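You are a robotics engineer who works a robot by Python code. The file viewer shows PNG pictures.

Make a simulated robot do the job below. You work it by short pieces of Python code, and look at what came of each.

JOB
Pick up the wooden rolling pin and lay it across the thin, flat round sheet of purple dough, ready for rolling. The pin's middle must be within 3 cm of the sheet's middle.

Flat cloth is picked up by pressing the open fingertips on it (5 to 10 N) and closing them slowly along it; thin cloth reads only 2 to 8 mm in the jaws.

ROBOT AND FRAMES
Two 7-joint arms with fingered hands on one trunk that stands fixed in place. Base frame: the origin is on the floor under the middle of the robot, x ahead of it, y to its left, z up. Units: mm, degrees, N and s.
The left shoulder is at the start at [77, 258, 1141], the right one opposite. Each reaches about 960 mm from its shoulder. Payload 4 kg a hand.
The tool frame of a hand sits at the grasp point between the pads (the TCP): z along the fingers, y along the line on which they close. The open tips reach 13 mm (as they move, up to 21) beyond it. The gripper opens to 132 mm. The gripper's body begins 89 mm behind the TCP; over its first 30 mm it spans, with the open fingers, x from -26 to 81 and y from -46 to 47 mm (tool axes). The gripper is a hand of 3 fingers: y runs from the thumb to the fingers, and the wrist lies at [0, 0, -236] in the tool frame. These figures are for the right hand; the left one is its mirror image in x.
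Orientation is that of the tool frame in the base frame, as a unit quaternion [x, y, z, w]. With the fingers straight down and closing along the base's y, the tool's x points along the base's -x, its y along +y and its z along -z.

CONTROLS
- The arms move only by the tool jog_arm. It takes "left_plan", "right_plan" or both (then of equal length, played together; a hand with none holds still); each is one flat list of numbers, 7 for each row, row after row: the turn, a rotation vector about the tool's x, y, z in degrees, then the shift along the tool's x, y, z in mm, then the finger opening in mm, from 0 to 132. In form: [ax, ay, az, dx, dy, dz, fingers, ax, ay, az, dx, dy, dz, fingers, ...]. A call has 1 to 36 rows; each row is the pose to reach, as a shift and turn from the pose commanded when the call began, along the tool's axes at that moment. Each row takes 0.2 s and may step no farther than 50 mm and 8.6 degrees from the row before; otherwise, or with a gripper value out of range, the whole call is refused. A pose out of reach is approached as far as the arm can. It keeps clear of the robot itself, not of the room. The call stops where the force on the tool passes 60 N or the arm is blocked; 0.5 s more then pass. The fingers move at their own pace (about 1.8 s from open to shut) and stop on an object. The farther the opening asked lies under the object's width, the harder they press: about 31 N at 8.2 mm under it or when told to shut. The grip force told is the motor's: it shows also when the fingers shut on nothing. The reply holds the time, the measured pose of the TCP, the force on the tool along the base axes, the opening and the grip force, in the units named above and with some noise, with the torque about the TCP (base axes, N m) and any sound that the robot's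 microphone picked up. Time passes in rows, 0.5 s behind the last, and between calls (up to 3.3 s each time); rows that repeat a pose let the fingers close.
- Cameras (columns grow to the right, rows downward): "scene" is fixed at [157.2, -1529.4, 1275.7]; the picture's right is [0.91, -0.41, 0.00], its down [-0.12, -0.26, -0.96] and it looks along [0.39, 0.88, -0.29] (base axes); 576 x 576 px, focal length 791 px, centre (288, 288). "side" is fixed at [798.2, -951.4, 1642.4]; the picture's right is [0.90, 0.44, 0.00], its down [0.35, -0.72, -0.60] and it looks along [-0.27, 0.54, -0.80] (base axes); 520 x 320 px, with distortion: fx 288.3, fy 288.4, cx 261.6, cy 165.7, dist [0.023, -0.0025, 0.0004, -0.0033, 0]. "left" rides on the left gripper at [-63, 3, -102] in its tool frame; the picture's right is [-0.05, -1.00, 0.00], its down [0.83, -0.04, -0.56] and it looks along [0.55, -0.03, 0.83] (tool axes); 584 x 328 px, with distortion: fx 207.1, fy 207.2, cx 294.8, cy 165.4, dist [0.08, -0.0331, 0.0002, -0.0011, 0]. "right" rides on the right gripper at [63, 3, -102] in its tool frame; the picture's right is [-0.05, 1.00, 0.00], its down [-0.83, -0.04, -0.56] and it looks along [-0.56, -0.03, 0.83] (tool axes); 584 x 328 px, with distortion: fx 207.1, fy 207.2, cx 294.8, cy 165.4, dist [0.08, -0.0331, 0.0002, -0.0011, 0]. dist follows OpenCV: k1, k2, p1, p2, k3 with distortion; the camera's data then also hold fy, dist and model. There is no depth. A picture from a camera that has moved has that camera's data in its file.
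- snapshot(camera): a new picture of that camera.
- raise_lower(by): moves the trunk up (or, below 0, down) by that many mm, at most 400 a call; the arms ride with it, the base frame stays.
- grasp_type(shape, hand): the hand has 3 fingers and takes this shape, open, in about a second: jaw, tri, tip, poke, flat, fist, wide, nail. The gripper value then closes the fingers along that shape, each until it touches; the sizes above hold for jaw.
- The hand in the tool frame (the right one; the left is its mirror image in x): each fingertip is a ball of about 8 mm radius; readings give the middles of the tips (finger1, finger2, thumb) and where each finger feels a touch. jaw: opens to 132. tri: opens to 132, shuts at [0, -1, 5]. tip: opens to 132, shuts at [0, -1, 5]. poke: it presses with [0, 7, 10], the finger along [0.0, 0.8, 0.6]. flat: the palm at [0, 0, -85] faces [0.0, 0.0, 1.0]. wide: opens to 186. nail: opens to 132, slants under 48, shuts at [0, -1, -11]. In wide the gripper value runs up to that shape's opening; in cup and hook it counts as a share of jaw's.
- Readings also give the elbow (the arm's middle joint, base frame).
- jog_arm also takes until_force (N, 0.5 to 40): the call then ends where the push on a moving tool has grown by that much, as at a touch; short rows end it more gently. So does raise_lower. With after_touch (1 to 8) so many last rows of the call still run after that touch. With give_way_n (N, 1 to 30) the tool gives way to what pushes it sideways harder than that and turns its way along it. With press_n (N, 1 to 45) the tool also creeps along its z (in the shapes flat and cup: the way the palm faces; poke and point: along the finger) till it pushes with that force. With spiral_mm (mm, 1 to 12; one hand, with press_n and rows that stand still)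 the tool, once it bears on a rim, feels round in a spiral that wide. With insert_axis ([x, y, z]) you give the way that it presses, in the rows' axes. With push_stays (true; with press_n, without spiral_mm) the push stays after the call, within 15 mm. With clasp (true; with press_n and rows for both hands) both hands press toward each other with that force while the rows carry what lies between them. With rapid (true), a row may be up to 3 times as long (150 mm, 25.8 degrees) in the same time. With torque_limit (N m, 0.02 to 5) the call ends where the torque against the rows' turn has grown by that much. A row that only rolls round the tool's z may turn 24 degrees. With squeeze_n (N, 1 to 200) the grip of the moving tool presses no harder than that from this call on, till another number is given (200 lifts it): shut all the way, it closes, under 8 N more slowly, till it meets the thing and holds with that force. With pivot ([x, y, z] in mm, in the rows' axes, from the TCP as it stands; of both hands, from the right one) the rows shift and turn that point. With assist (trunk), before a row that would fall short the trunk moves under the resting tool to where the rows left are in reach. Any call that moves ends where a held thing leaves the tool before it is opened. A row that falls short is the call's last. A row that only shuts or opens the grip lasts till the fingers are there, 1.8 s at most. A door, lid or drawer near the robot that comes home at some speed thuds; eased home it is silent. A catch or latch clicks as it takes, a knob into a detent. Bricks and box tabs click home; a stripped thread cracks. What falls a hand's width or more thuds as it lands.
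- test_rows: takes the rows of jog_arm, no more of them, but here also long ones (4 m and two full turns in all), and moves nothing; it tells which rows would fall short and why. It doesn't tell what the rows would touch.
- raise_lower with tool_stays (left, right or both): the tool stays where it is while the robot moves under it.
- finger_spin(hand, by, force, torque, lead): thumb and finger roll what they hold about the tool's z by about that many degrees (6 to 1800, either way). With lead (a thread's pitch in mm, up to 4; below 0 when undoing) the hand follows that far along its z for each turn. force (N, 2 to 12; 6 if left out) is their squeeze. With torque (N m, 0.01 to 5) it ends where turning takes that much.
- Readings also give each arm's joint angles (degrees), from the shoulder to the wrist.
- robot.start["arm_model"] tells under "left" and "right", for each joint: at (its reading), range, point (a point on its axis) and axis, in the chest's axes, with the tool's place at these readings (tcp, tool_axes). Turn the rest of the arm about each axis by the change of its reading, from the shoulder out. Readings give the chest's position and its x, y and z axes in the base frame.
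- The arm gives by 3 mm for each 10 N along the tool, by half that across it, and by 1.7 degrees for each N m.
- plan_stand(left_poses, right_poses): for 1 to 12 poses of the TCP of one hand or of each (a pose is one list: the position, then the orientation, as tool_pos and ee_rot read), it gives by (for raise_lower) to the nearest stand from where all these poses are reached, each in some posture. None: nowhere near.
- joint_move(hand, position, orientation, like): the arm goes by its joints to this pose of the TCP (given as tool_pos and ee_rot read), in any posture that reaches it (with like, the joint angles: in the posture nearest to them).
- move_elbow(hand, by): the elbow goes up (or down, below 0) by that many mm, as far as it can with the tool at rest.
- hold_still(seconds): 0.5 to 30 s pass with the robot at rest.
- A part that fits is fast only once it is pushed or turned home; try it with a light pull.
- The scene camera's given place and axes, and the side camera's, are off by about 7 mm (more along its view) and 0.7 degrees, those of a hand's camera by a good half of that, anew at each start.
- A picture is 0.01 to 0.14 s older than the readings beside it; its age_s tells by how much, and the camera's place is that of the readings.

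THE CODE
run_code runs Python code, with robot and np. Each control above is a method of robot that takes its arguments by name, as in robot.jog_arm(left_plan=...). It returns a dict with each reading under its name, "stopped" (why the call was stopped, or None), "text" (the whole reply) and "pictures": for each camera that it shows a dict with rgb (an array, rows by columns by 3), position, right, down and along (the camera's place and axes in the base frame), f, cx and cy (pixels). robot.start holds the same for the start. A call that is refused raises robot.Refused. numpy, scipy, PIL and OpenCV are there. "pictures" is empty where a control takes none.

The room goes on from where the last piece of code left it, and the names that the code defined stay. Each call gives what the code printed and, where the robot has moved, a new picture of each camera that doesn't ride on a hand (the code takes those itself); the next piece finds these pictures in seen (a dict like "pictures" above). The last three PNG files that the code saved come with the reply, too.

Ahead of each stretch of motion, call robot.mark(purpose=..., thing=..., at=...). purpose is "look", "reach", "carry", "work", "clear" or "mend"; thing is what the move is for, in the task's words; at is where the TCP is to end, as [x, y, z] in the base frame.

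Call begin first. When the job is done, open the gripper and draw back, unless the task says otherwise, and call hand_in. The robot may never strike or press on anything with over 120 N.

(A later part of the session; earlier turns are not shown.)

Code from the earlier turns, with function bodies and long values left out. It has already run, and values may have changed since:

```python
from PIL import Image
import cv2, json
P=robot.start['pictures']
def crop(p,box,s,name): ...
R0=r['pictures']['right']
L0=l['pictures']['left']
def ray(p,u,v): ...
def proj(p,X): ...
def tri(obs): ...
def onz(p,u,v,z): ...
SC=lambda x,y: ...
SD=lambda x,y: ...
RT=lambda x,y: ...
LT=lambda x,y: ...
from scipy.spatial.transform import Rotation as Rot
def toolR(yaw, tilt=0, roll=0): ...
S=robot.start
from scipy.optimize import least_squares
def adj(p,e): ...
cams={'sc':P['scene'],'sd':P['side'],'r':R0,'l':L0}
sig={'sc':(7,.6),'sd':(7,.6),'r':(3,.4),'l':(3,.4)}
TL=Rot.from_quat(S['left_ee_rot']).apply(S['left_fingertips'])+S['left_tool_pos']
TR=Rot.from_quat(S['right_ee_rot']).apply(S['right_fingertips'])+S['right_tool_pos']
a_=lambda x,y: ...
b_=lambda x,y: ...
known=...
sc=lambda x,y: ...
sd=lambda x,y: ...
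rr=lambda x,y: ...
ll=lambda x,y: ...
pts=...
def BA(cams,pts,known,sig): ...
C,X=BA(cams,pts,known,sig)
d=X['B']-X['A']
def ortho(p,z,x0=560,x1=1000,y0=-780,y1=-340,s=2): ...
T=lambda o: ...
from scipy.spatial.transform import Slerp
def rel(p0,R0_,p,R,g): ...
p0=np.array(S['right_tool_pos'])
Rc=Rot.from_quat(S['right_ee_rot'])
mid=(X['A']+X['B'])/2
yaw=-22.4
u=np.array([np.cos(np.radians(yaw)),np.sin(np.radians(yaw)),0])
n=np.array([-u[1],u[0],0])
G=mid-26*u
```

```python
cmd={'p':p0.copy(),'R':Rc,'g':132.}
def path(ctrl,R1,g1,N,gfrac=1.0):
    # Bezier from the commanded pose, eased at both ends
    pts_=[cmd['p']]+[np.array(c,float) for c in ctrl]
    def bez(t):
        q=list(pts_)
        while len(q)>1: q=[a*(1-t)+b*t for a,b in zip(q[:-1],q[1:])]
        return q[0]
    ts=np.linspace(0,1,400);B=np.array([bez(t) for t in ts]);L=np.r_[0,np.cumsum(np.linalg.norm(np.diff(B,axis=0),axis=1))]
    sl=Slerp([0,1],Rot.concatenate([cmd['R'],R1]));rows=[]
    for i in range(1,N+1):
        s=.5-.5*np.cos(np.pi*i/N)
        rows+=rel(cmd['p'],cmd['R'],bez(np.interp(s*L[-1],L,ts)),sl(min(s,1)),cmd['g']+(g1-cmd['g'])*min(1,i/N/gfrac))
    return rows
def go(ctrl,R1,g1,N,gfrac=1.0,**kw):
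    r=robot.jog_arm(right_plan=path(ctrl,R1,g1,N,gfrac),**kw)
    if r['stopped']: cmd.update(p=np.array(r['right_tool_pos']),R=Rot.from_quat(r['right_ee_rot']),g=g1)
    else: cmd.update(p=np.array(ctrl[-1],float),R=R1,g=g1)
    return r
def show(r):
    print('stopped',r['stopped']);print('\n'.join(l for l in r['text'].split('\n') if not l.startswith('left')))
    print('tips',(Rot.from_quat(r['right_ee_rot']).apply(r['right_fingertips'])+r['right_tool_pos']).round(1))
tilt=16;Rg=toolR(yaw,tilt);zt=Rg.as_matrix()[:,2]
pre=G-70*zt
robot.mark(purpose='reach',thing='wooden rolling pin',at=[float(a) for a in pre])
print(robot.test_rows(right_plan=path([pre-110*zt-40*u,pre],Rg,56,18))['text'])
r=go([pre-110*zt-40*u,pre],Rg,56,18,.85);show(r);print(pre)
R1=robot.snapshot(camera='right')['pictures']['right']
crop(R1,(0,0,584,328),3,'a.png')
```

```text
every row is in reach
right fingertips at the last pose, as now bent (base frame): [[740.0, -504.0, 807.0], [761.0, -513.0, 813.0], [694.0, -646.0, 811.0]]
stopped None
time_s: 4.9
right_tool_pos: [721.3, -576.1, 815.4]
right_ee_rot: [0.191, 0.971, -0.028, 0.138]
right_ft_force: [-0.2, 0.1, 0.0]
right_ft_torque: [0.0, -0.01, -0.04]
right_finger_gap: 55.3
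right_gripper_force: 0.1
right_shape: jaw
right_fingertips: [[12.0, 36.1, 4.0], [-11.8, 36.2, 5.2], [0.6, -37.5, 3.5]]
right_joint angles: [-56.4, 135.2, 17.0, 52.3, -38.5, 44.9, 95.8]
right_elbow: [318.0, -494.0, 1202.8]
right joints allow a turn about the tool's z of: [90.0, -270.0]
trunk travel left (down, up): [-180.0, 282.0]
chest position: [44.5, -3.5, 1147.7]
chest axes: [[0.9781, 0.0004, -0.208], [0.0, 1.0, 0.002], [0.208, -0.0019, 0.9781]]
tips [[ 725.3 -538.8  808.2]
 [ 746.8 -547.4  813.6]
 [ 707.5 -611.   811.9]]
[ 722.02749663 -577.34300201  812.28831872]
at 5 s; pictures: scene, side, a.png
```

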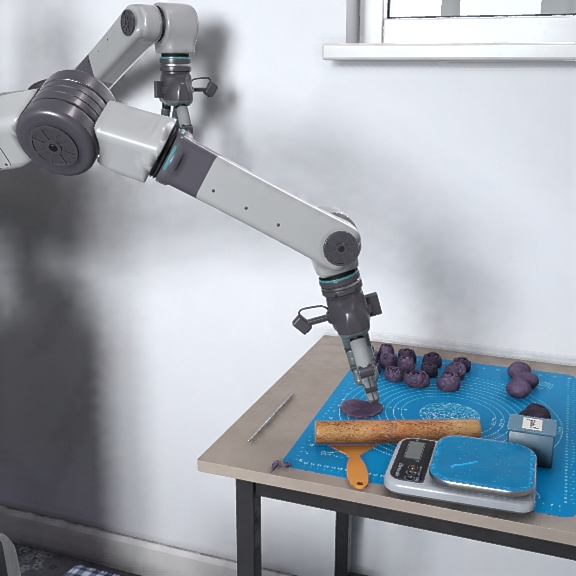

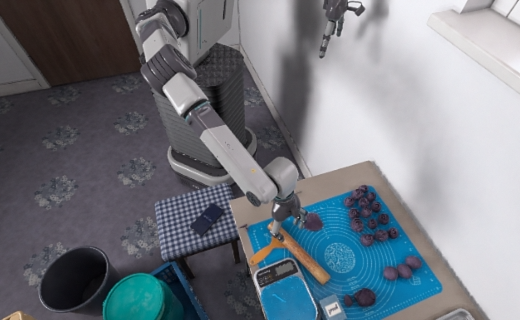

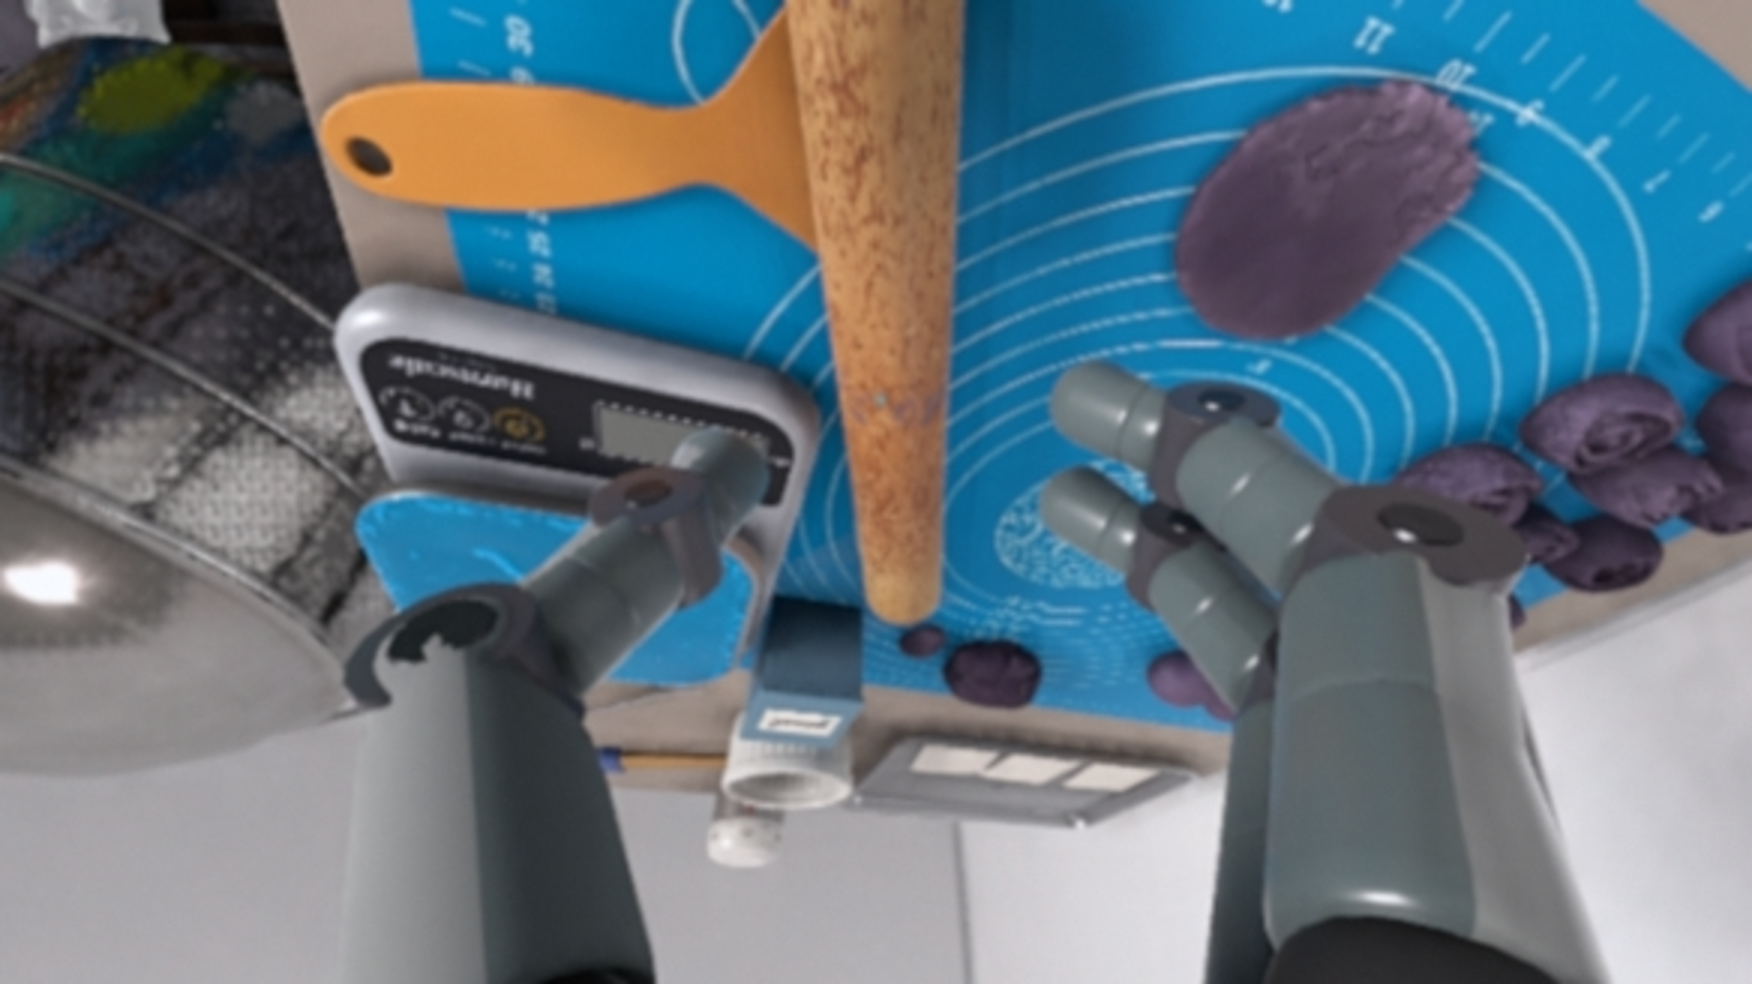

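```python
r1=lambda x,y:('r1',x/3,y/3)
cams2=dict(cams,r1=R1);sig2=dict(sig,r1=(3,.4))
pts2={k:list(v) for k,v in pts.items()}
pts2['hole'].append(r1(368,157));pts2['label'].append(r1(798,722))
pts2['lump']=[sd(727,736),rr(431,623),r1(993,674)]
pts2['small']=[sd(641,752),rr(383,572),r1(922,641)]
pts2['btn']=[sc(610,590),sd(249,634),r1(517,427)]
pts2['sheet'].append(r1(1318,218))
TT=Rot.from_quat(r['right_ee_rot']).apply(r['right_fingertips'])+r['right_tool_pos']
print(proj(R1,TT)*3)
known2=known+[(TT[0],r1(1092,402)),(TT[1],r1(1074,500))]
C2,X2=BA(cams2,pts2,known2,sig2)
for nm,cam in [('raw',R1),('adj',C2['r1'])]:
    for (y,xl,xr) in [(20,789,962),(150,805,958),(300,826,954),(450,846,947),(580,864,941)]:
        o,d1=ray(cam,xl/3,y/3);_,d2=ray(cam,xr/3,y/3);dm=(d1+d2)/2;dm/=np.linalg.norm(dm)
        t=(736-o[2])/dm[2];Q=o+t*dm
        e=lambda d:(d-(d@u)*u)/np.linalg.norm(d-(d@u)*u)
        half=np.arccos(e(d1)@e(d2))/2;dist=np.linalg.norm((Q-o)-((Q-o)@u)*u)
        print(nm,y,'s',round((Q-mid)@u,1),'n',round((Q-mid)@n,1),'dia',round(2*dist*np.sin(half),1))
    for xy in [(700,350),(750,362),(790,378),(815,405),(820,430)]:
        print('  scale',[( round((onz(cam,xy[0]/3,xy[1]/3,z)-mid)@u),round((onz(cam,xy[0]/3,xy[1]/3,z)-mid)@n)) for z in (725,735,742)])
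im=ortho(C2['r1'],730,x0=640,x1=900,y0=-700,y1=-420,s=4)
Image.fromarray(im).save('a.png')
crop(seen['scene'],(290,330,500,480),6,'b.png')
```

```text
[[1079.1373173   417.5104503 ]
 [1064.15313738  517.53385783]
 [ 700.20290561  487.97114169]]
[[ 5.88  3.77  1.39  0.56 -0.39 -0.13]
 [ 3.4   0.46  0.49  0.27 -0.42 -0.08]
 [ 0.97 -1.6   0.23 -0.11 -0.13 -0.18]
 [-0.46 -0.47  0.98 -0.48 -0.09 -0.28]
 [ 1.57 -2.81  1.21  0.06 -0.13 -0.09]] 0.7550256423737906
sheet [ 771.7 -466.9  721.4]
A [ 648.4 -547.4  738. ]
B [ 879.5 -643.9  740.8]
tc [ 469.1 -521.9  719.7]
tc2 [ 883.1 -109.   719.8]
mc [ 578.5 -582.1  720.3]
mctr [ 894.1 -547.1  720.8]
hole [ 648.3 -685.4  724. ]
stick1 [ 691.  -369.9  721.9]
stick2 [ 557.8 -500.7  721.4]
ball1 [1046.8 -530.   734.5]
ball2 [1104.  -464.1  734.7]
rose [ 955.5 -454.3  731.9]
label [ 912.6 -717.3  775.5]
lump [ 993.5 -633.2  734.9]
small [ 951.9 -661.5  725.2]
btn [ 718.3 -707.4  744. ]
raw 20 s -100.8 n 2.0 dia 34.8
raw 150 s -76.8 n 2.0 dia 35.6
raw 300 s -37.6 n 2.3 dia 36.2
raw 450 s 23.5 n 2.1 dia 36.3
raw 580 s 110.7 n 2.0 dia 35.9
  scale [(-15, -60), (-23, -57), (-28, -54)]
  scale [(-10, -45), (-18, -42), (-23, -40)]
  scale [(-3, -33), (-11, -31), (-16, -30)]
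  scale [(10, -26), (1, -25), (-5, -23)]
  scale [(22, -26), (13, -24), (6, -23)]
adj 20 s -97.7 n 0.3 dia 35.1
adj 150 s -73.5 n 0.2 dia 35.9
adj 300 s -33.9 n 0.4 dia 36.6
adj 450 s 27.8 n 0.1 dia 36.7
adj 580 s 116.1 n -0.1 dia 36.2
  scale [(-12, -63), (-19, -59), (-24, -56)]
  scale [(-6, -48), (-14, -45), (-19, -43)]
  scale [(1, -35), (-7, -33), (-12, -32)]
  scale [(14, -29), (5, -27), (-1, -26)]
  scale [(26, -28), (17, -27), (10, -25)]
at 5 s; pictures: a.png, b.png
```

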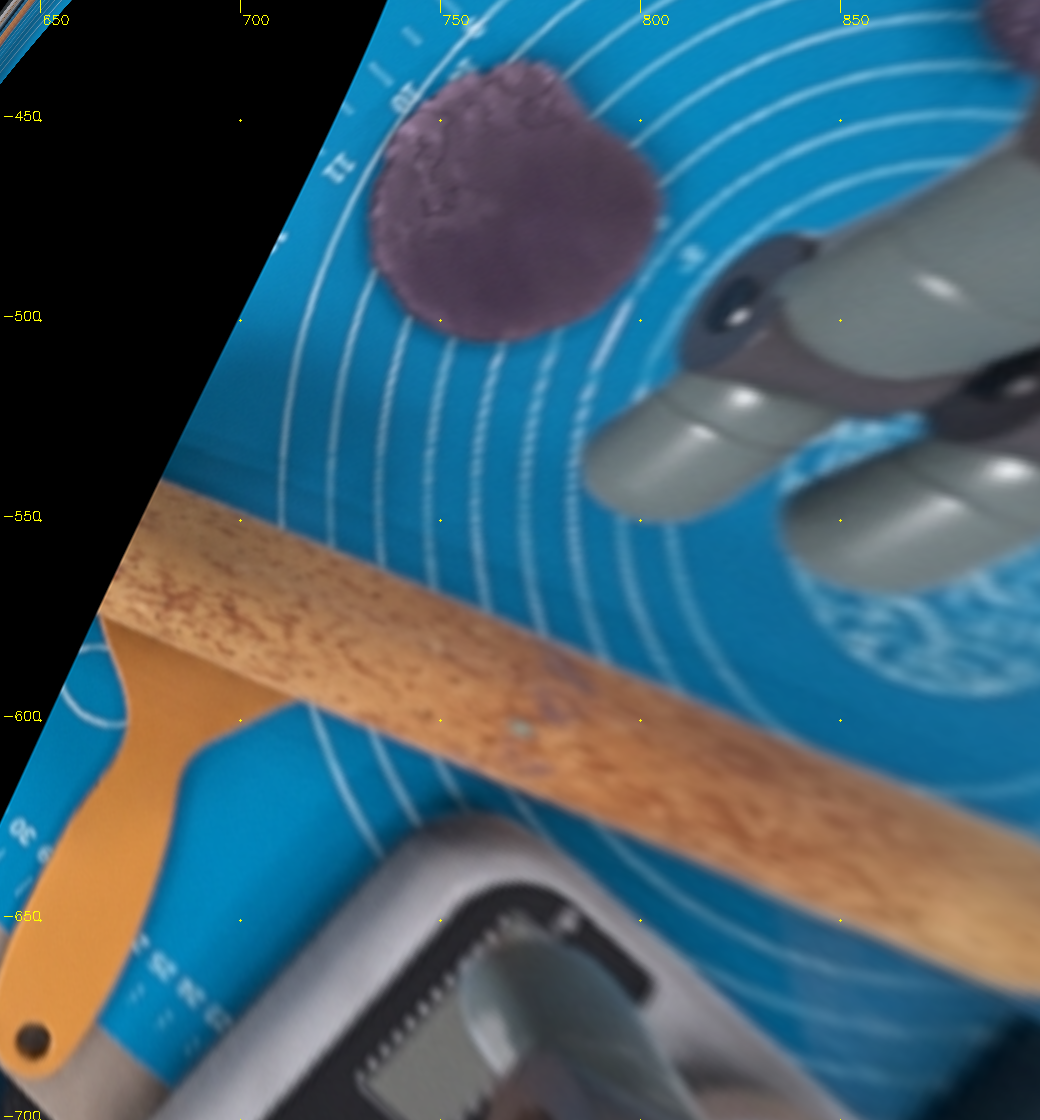

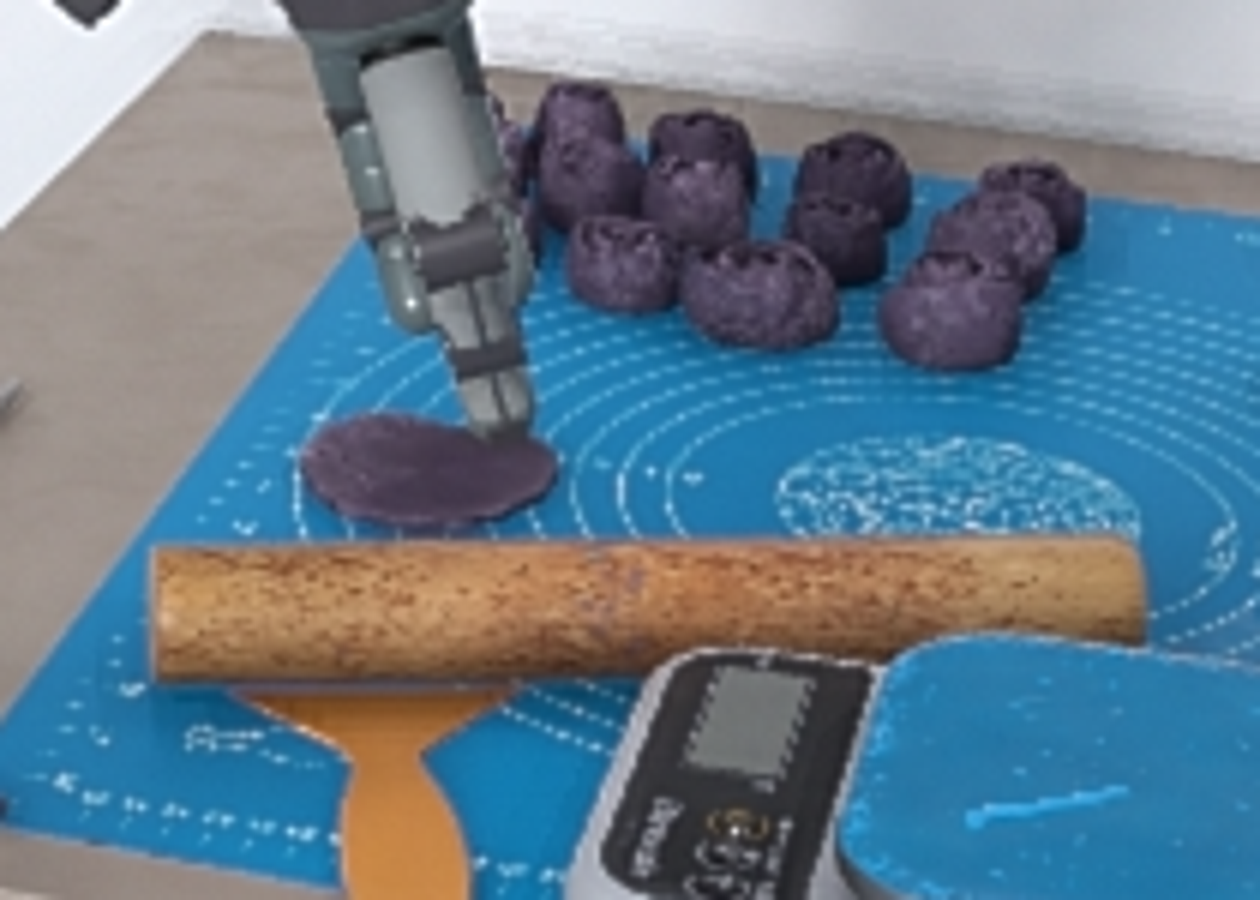

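```python
mid2=np.array([764,-595.2,738.5])
G=mid2-32*u+1.0*n; G[2]=739.5
robot.mark(purpose='reach',thing='wooden rolling pin',at=[float(a) for a in G])
r=go([G+[0,0,35]-3*u,G],Rg,56,8);show(r);print(G)
R2=robot.snapshot(camera='right')['pictures']['right']
crop(R2,(0,0,584,328),3,'a.png')
crop(robot.snapshot(camera='scene')['pictures']['scene'],(290,350,500,500),6,'b.png')
```

```text
stopped None
time_s: 6.9
right_tool_pos: [731.6, -580.6, 746.2]
right_ee_rot: [0.191, 0.971, -0.024, 0.141]
right_ft_force: [0.1, 0.5, 0.5]
right_ft_torque: [0.01, 0.03, 0.01]
right_finger_gap: 55.2
right_gripper_force: 0.1
right_shape: jaw
right_fingertips: [[12.0, 36.1, 4.0], [-11.8, 36.2, 5.2], [0.6, -37.5, 3.5]]
right_joint angles: [-65.5, 146.3, -2.7, 48.2, -1.2, 36.3, 79.0]
right_elbow: [359.9, -448.2, 1173.8]
right hand out of reach, approached as far as the arm can: row 8 (row 8: joint 1, 2 at its end (1 is at the shoulder); short by 5.0 mm and 0.0 degrees)
right joints allow a turn about the tool's z of: [90.0, -250.0]
trunk travel left (down, up): [-180.0, 282.0]
chest position: [44.1, -2.0, 1149.4]
chest axes: [[0.9786, 0.0003, -0.2058], [0.0001, 1.0, 0.002], [0.2058, -0.0019, 0.9786]]
tips [[ 735.6 -543.2  739.2]
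 [ 757.1 -551.9  744.8]
 [ 717.8 -615.5  742.4]]
[ 734.7955973  -582.08120192  739.5       ]
at 7 s; pictures: scene, side, a.png, b.png
```

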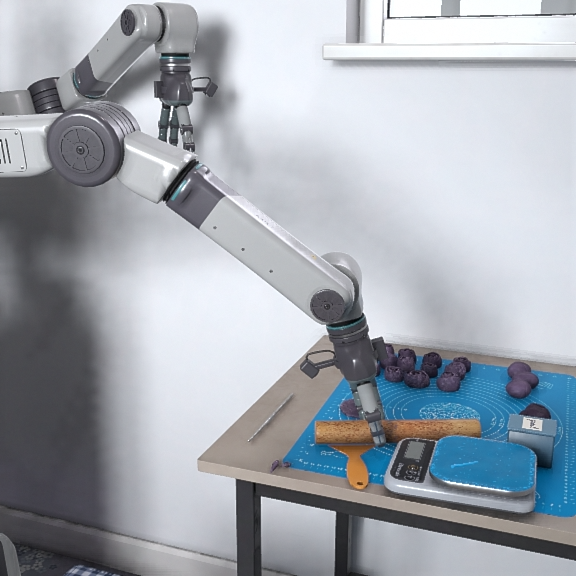

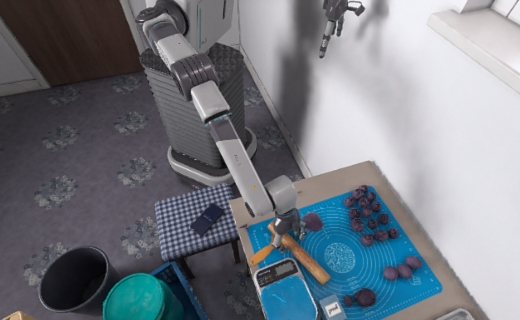

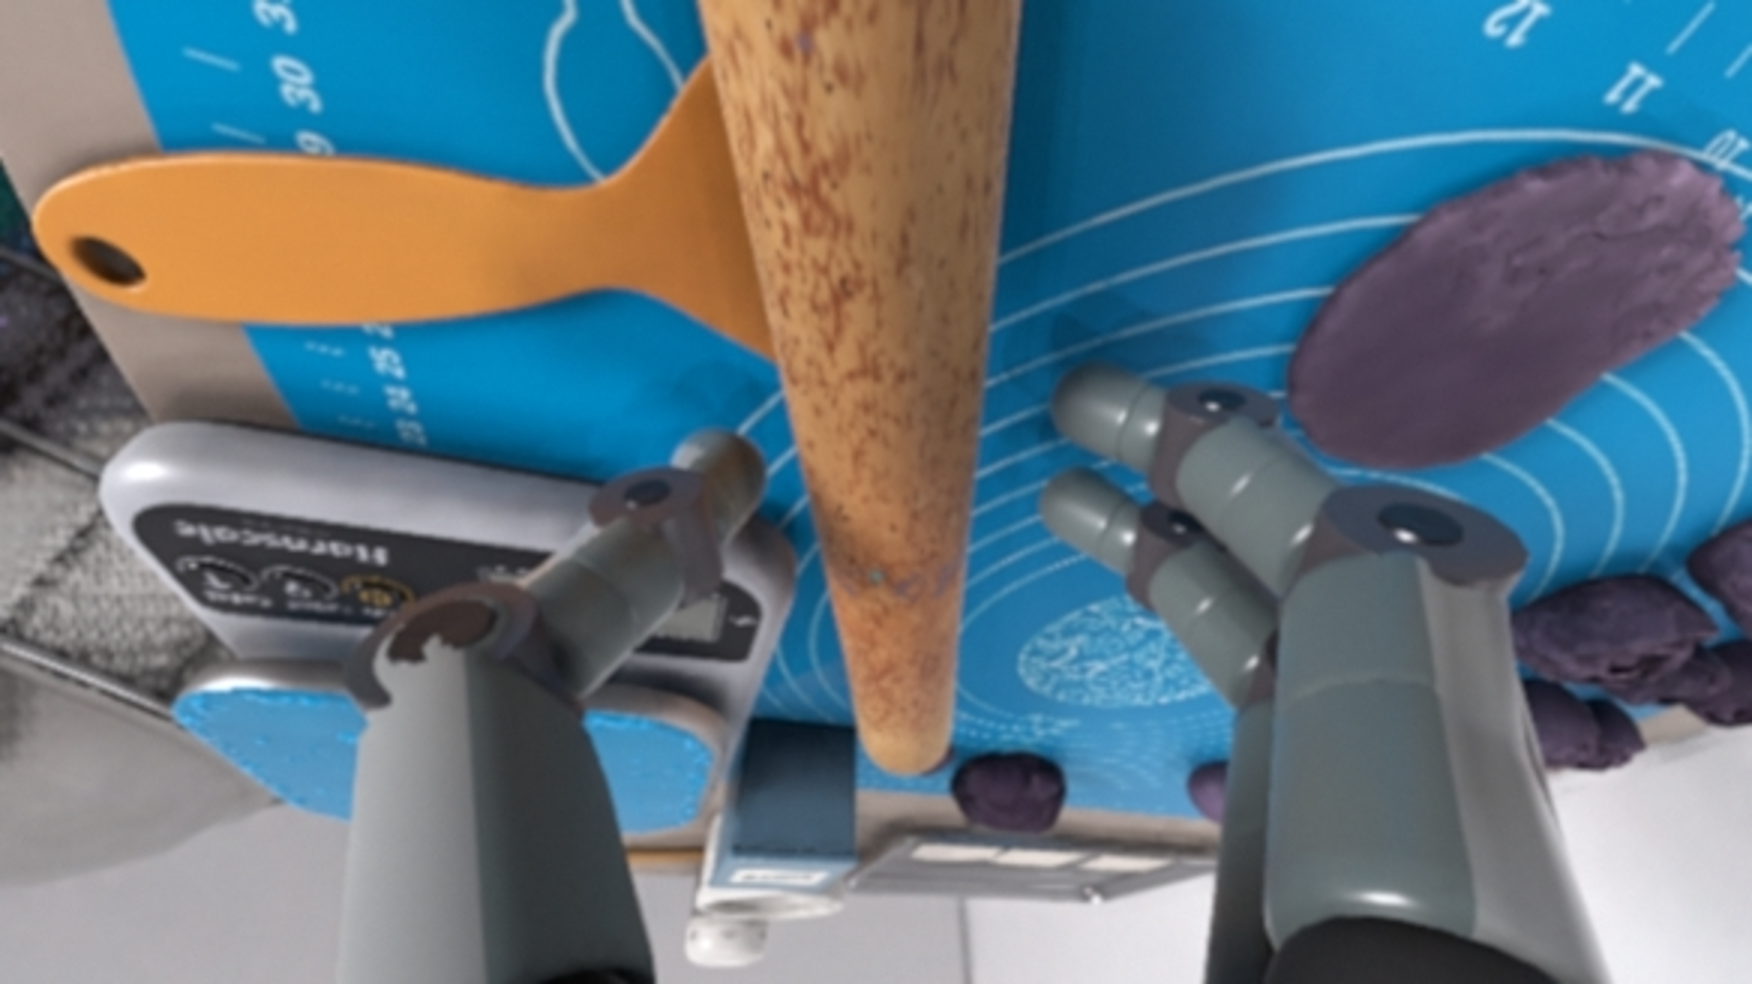

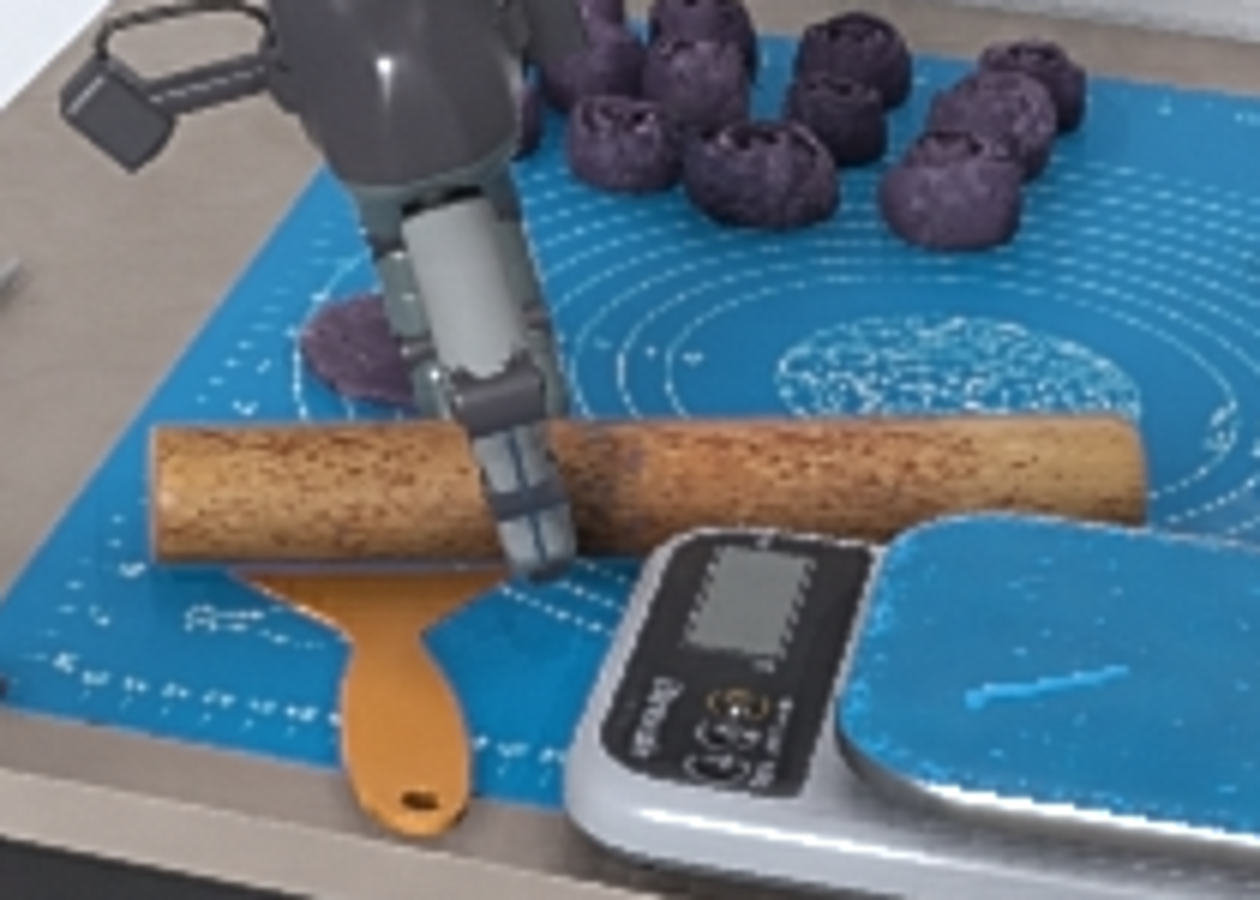

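```python
r2=lambda x,y:('r2',x/3,y/3)
for nm,a,b in [('speck',(881,399),(877,576)),('hole',(368,157),(108,261)),('12/11',(1374,36),(1633,87)),('30',(518,35),(298,84))]:
    print(nm,tri([(R1,a[0]/3,a[1]/3),(R2,b[0]/3,b[1]/3)]))
for (y,xl,xr) in [(20,704,1020),(200,741,1003),(400,787,982),(560,823,966),(720,856,953)]:
    o,d1=ray(R2,xl/3,y/3);_,d2=ray(R2,xr/3,y/3);dm=(d1+d2)/2;dm/=np.linalg.norm(dm)
    t=(738-o[2])/dm[2];Q=o+t*dm
    half=np.arccos(e(d1)@e(d2))/2;dist=np.linalg.norm((Q-o)-((Q-o)@u)*u)
    print(y,'s',round((Q-mid)@u,1),'n',round((Q-mid)@n,1),'dia',round(2*dist*np.sin(half),1))
pm=np.array(r['right_tool_pos']);Rm=Rot.from_quat(r['right_ee_rot'])
print('tcp s,n',(pm-mid)@u,(pm-mid)@n)
cmd.update(p=pm,R=Rm)
Rp=toolR(-10,16);up=np.array([np.cos(np.radians(-10)),np.sin(np.radians(-10)),0])
D=np.array([771,-467,743.])-32*up
for dz in [0,30,60,100]:
    o=np.array([0,0,dz])
    rows=rel(pm,Rm,G+o,Rg,56)+rel(pm,Rm,G+o+[0,0,45],Rg,56)+rel(pm,Rm,D+o+[0,0,45],Rp,56)+rel(pm,Rm,D+o-[0,0,6],Rp,56)
    print(dz,robot.test_rows(right_plan=rows)['text'].split('\n')[0])
```

```text
speck (array([ 742.6, -587. ,  760.9]), [0.2, 0.2])
hole (array([ 647.3, -679.8,  726.7]), [0.9, 0.9])
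12/11 (array([ 725.7, -457.2,  724. ]), [0.6, 0.6])
30 (array([ 644.7, -628.6,  723.1]), [1.0, 1.0])
20 s -104.0 n 2.3 dia 35.2
200 s -84.1 n 2.2 dia 35.9
400 s -47.4 n 2.1 dia 35.7
560 s 6.0 n 2.2 dia 35.4
720 s 115.1 n 2.3 dia 36.4
tcp s,n -35.20324943358199 0.6365528856438798
0 right hand would fall short: row 1 (row 1: joint 1, 2 at its end (1 is at the shoulder); short by 7.0 mm and 1.0 degrees; another posture of the arm reaches the last pose; with assist the robot looks for a place from which the rows are in reach)
30 every row is in reach
60 every row is in reach
100 every row is in reach
at 7 s; pictures: scene, side
```

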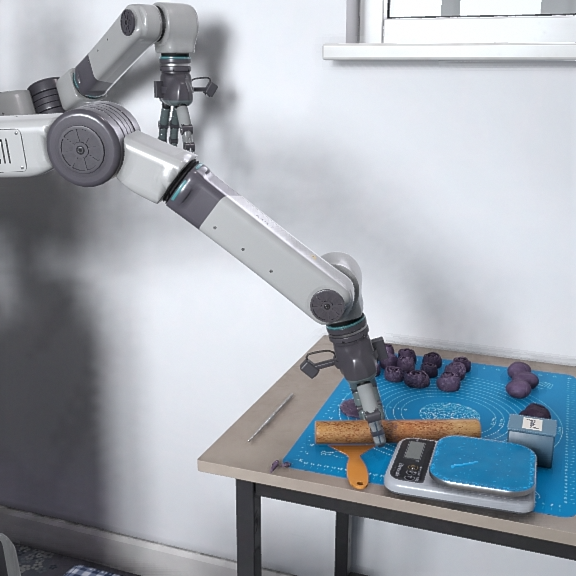

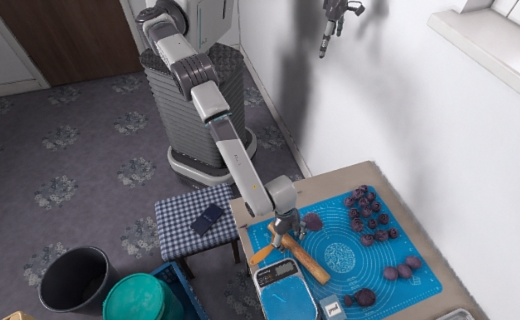

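```python
print(robot.test_rows(right_plan=[0,0,0,0,0,0,56])['text'])
for tl in [18,19,20]:
    Gq=mid-32*u+2*n;Gq[2]=742
    Rq=toolR(yaw,tl);Rp=toolR(-10,tl)
    rows=rel(pm,Rm,Gq,Rq,56)
    print(tl,robot.test_rows(right_plan=rows)['text'])
    print((Rq.apply(r['right_fingertips'])+Gq).round(1))
    rows+=rel(pm,Rm,Gq+[0,0,45],Rq,56)+rel(pm,Rm,D+[0,0,45],Rp,56)+rel(pm,Rm,D-[0,0,4],Rp,56)
    print('   ',robot.test_rows(right_plan=rows)['text'].split('\n')[0])
```

```text
every row is in reach
right fingertips at the last pose, as now bent (base frame): [[737.0, -543.0, 738.0], [758.0, -552.0, 745.0], [719.0, -615.0, 742.0]]
18 every row is in reach
right fingertips at the last pose, as now bent (base frame): [[740.0, -543.0, 733.0], [762.0, -552.0, 741.0], [723.0, -615.0, 738.0]]
[[ 739.4 -543.3  734.5]
 [ 760.7 -552.   740.7]
 [ 721.3 -615.4  738.5]]
    every row is in reach
19 every row is in reach
right fingertips at the last pose, as now bent (base frame): [[741.0, -543.0, 733.0], [762.0, -552.0, 741.0], [723.0, -615.0, 738.0]]
[[ 739.6 -543.4  734.3]
 [ 760.8 -552.   740.9]
 [ 721.3 -615.4  738.5]]
    every row is in reach
20 every row is in reach
right fingertips at the last pose, as now bent (base frame): [[741.0, -543.0, 733.0], [762.0, -552.0, 741.0], [723.0, -615.0, 738.0]]
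[[ 739.7 -543.4  734.1]
 [ 760.8 -552.   741.1]
 [ 721.4 -615.5  738.5]]
    every row is in reach
at 7 s; pictures: scene, side
```

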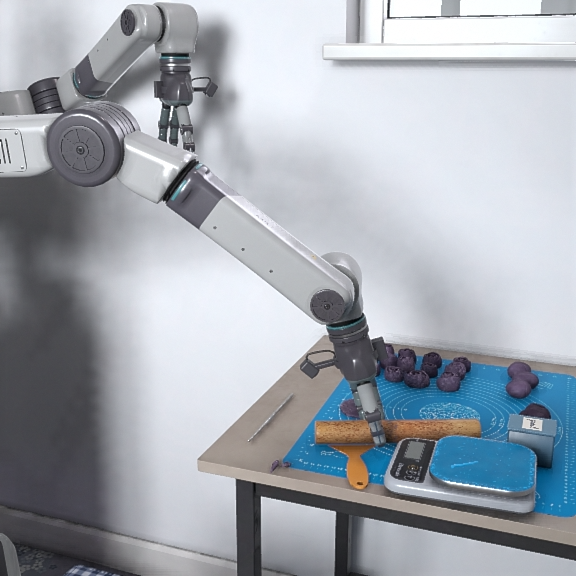

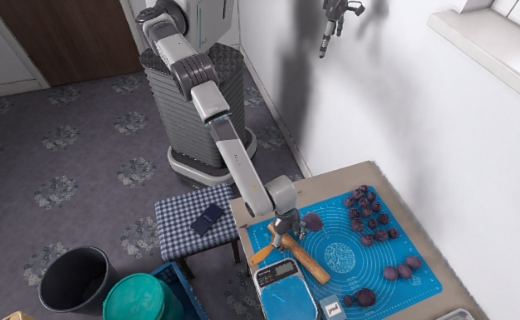

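```python
tilt=18.5;Rg=toolR(yaw,tilt)
G=mid-33*u+2*n;G[2]=742.5
robot.mark(purpose='reach',thing='wooden rolling pin',at=[float(a) for a in G])
Rh=Slerp([0,1],Rot.concatenate([Rm,Rg]))(.5)
rows=rel(pm,Rm,(pm+G)/2,Rh,55)+rel(pm,Rm,G,Rg,52)+rel(pm,Rm,G,Rg,22)+rel(pm,Rm,G,Rg,22)
r=robot.jog_arm(right_plan=rows);show(r);cmd.update(p=G.copy(),R=Rg,g=22.)
rg=r
R3=robot.snapshot(camera='right')['pictures']['right']
crop(R3,(0,0,584,328),3,'a.png')
crop(robot.snapshot(camera='scene')['pictures']['scene'],(290,350,500,500),6,'b.png')
```

```text
stopped None
time_s: 8.8
right_tool_pos: [735.1, -580.4, 741.3]
right_ee_rot: [0.194, 0.968, -0.033, 0.158]
right_ft_force: [0.9, -0.1, 0.2]
right_mean force: [0.13, 0.2, -0.69]
right_ft_torque: [-0.01, 0.0, -0.02]
right_finger_gap: 32.3
right_gripper_force: 30.4
right_shape: jaw
right_fingertips: [[12.5, 22.7, 4.9], [-12.5, 23.1, 5.2], [-0.1, -22.5, 2.8]]
right_touch: [[10.8, 18.5, 3.9], [-11.3, 18.1, 5.3], [0.1, -16.6, 3.1]]
right_joint angles: [-65.0, 145.6, -1.1, 49.8, -5.0, 32.9, 81.4]
right_elbow: [356.7, -451.7, 1175.1]
right joints allow a turn about the tool's z of: [90.0, -250.0]
trunk travel left (down, up): [-180.0, 282.0]
chest position: [44.3, -2.1, 1147.7]
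chest axes: [[0.9783, 0.0004, -0.2073], [0.0, 1.0, 0.002], [0.2073, -0.0019, 0.9783]]
tips [[ 734.4 -555.5  732.6]
 [ 756.5 -564.3  740.3]
 [ 727.3 -601.5  738.7]]
at 9 s; pictures: scene, side, a.png, b.png
```

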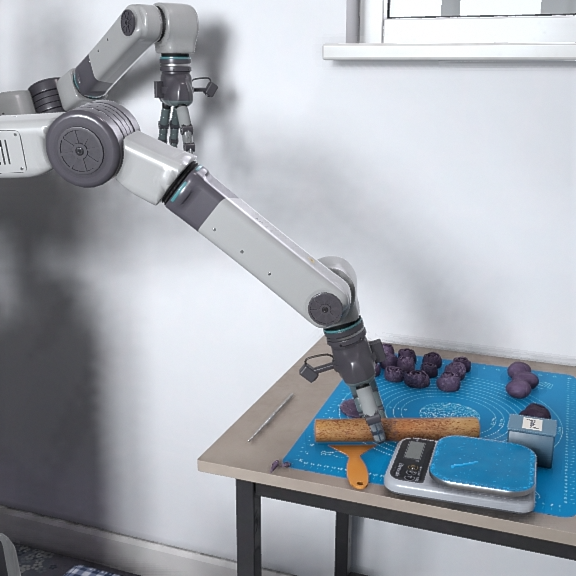

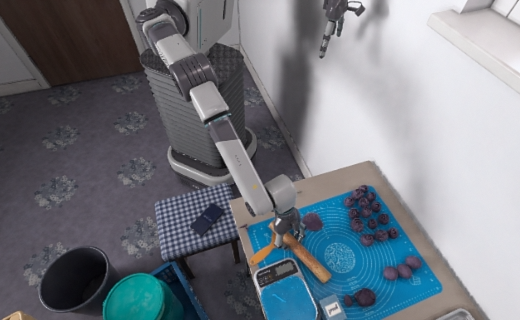

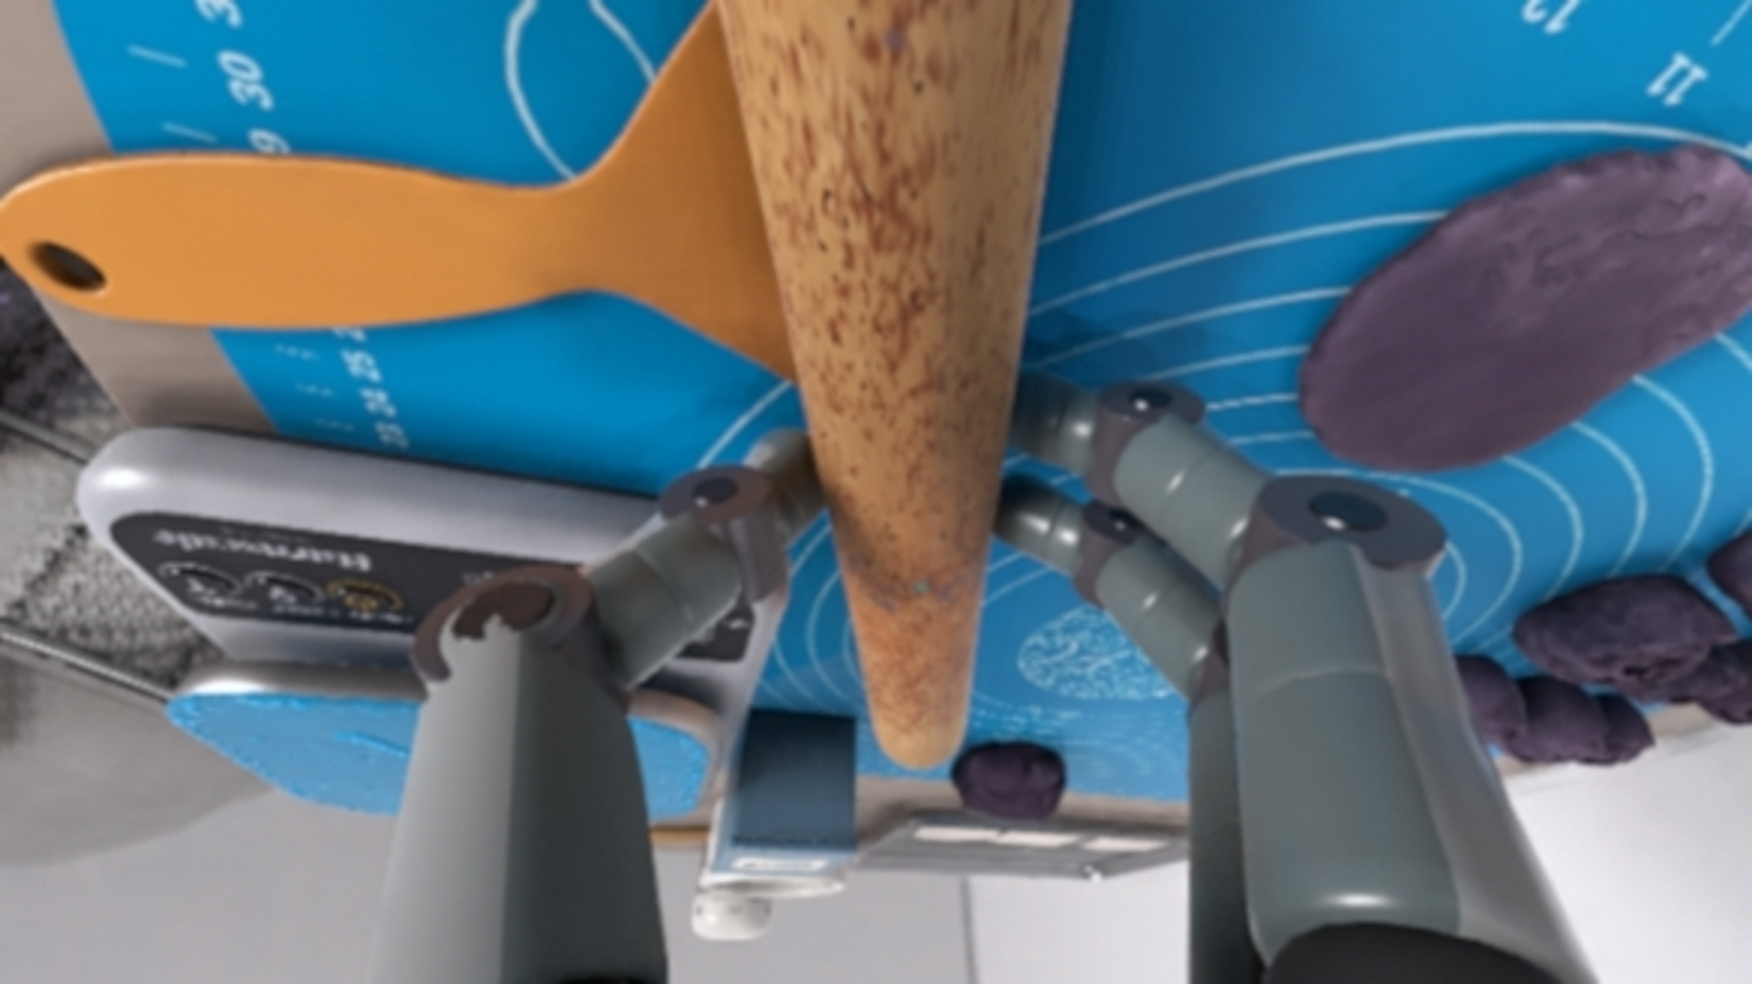

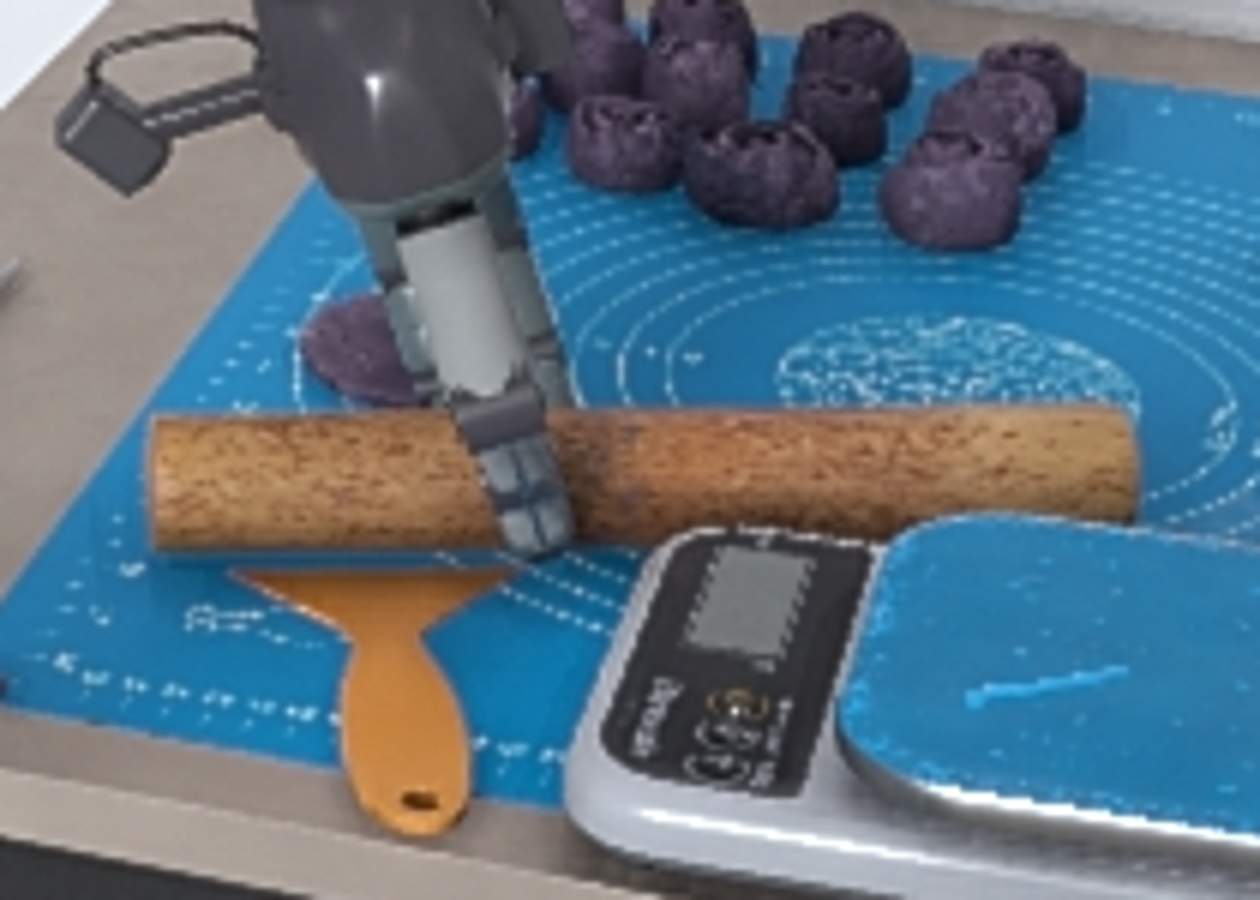

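```python
def sheet_c(cam,z):
    im=ortho(cam,z,x0=720,x1=820,y0=-520,y1=-420,s=4).astype(int)
    m=((im[...,0]>im[...,1]+5)&(im[...,2]>im[...,1])).astype(np.uint8)
    m=cv2.morphologyEx(m,cv2.MORPH_CLOSE,np.ones((9,9)))
    k,lab,st,ce=cv2.connectedComponentsWithStats(m);i=1+np.argmax(st[1:,4])
    return np.array([720+ce[i,0]/4,-420-ce[i,1]/4]).round(1),round(2*np.sqrt(st[i,4]/np.pi)/4,1)
for nm,c in [('R1',R1),('R1adj',C2['r1']),('R2',R2),('side',C2['sd'])]: print(nm,sheet_c(c,724))
SH=np.array([770,-465.5,0.])
Rp=toolR(-10,tilt)
D=SH-32*up;D[2]=762
robot.mark(purpose='carry',thing='wooden rolling pin',at=[float(a) for a in D])
ctrl=[G+[0,0,65],D+[0,0,45],D]
print(robot.test_rows(right_plan=path(ctrl,Rp,22,14))['text'])
r=go(ctrl,Rp,22,14);show(r);print(D)
R4=robot.snapshot(camera='right')['pictures']['right']
crop(R4,(0,0,584,328),3,'a.png')
S4=robot.snapshot(camera='scene')['pictures']['scene'];crop(S4,(270,330,480,480),6,'b.png')
D4=robot.snapshot(camera='side')['pictures']['side'];crop(D4,(240,170,400,300),7,'c.png')
```

```text
R1 (array([ 768.1, -467.1]), np.float64(68.6))
R1adj (array([ 771.4, -469.2]), np.float64(69.3))
R2 (array([ 770.6, -466.4]), np.float64(70.6))
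side (array([ 770.4, -470.8]), np.float64(60.3))
every row is in reach
right fingertips at the last pose, as now bent (base frame): [[734.0, -435.0, 753.0], [756.0, -439.0, 760.0], [737.0, -481.0, 759.0]]
stopped None
time_s: 11.9
right_tool_pos: [739.0, -459.3, 760.3]
right_ee_rot: [0.088, 0.983, -0.017, 0.159]
right_ft_force: [0.6, 0.3, -1.4]
right_ft_torque: [0.0, 0.01, -0.02]
right_finger_gap: 32.3
right_gripper_force: 31.2
right_shape: jaw
right_fingertips: [[12.1, 23.0, 4.2], [-12.5, 23.1, 5.2], [-0.1, -22.5, 2.8]]
right_touch: [[10.7, 17.6, 2.8], [-11.1, 17.6, 5.4], [-0.4, -16.8, 3.2]]
right_joint angles: [-58.8, 144.8, 13.5, 61.3, -33.5, 32.2, 93.3]
right_elbow: [351.5, -450.9, 1208.4]
right joints allow a turn about the tool's z of: [80.0, -270.0]
trunk travel left (down, up): [-180.0, 282.0]
chest position: [44.1, -1.8, 1148.2]
chest axes: [[0.9784, 0.0004, -0.2066], [0.0, 1.0, 0.0017], [0.2066, -0.0017, 0.9784]]
tips [[ 733.1 -434.9  752.4]
 [ 756.4 -439.   759.2]
 [ 735.9 -481.6  757.8]]
[ 738.4861519  -459.94325831  762.        ]
at 12 s; pictures: scene, side, a.png, b.png, c.png
```

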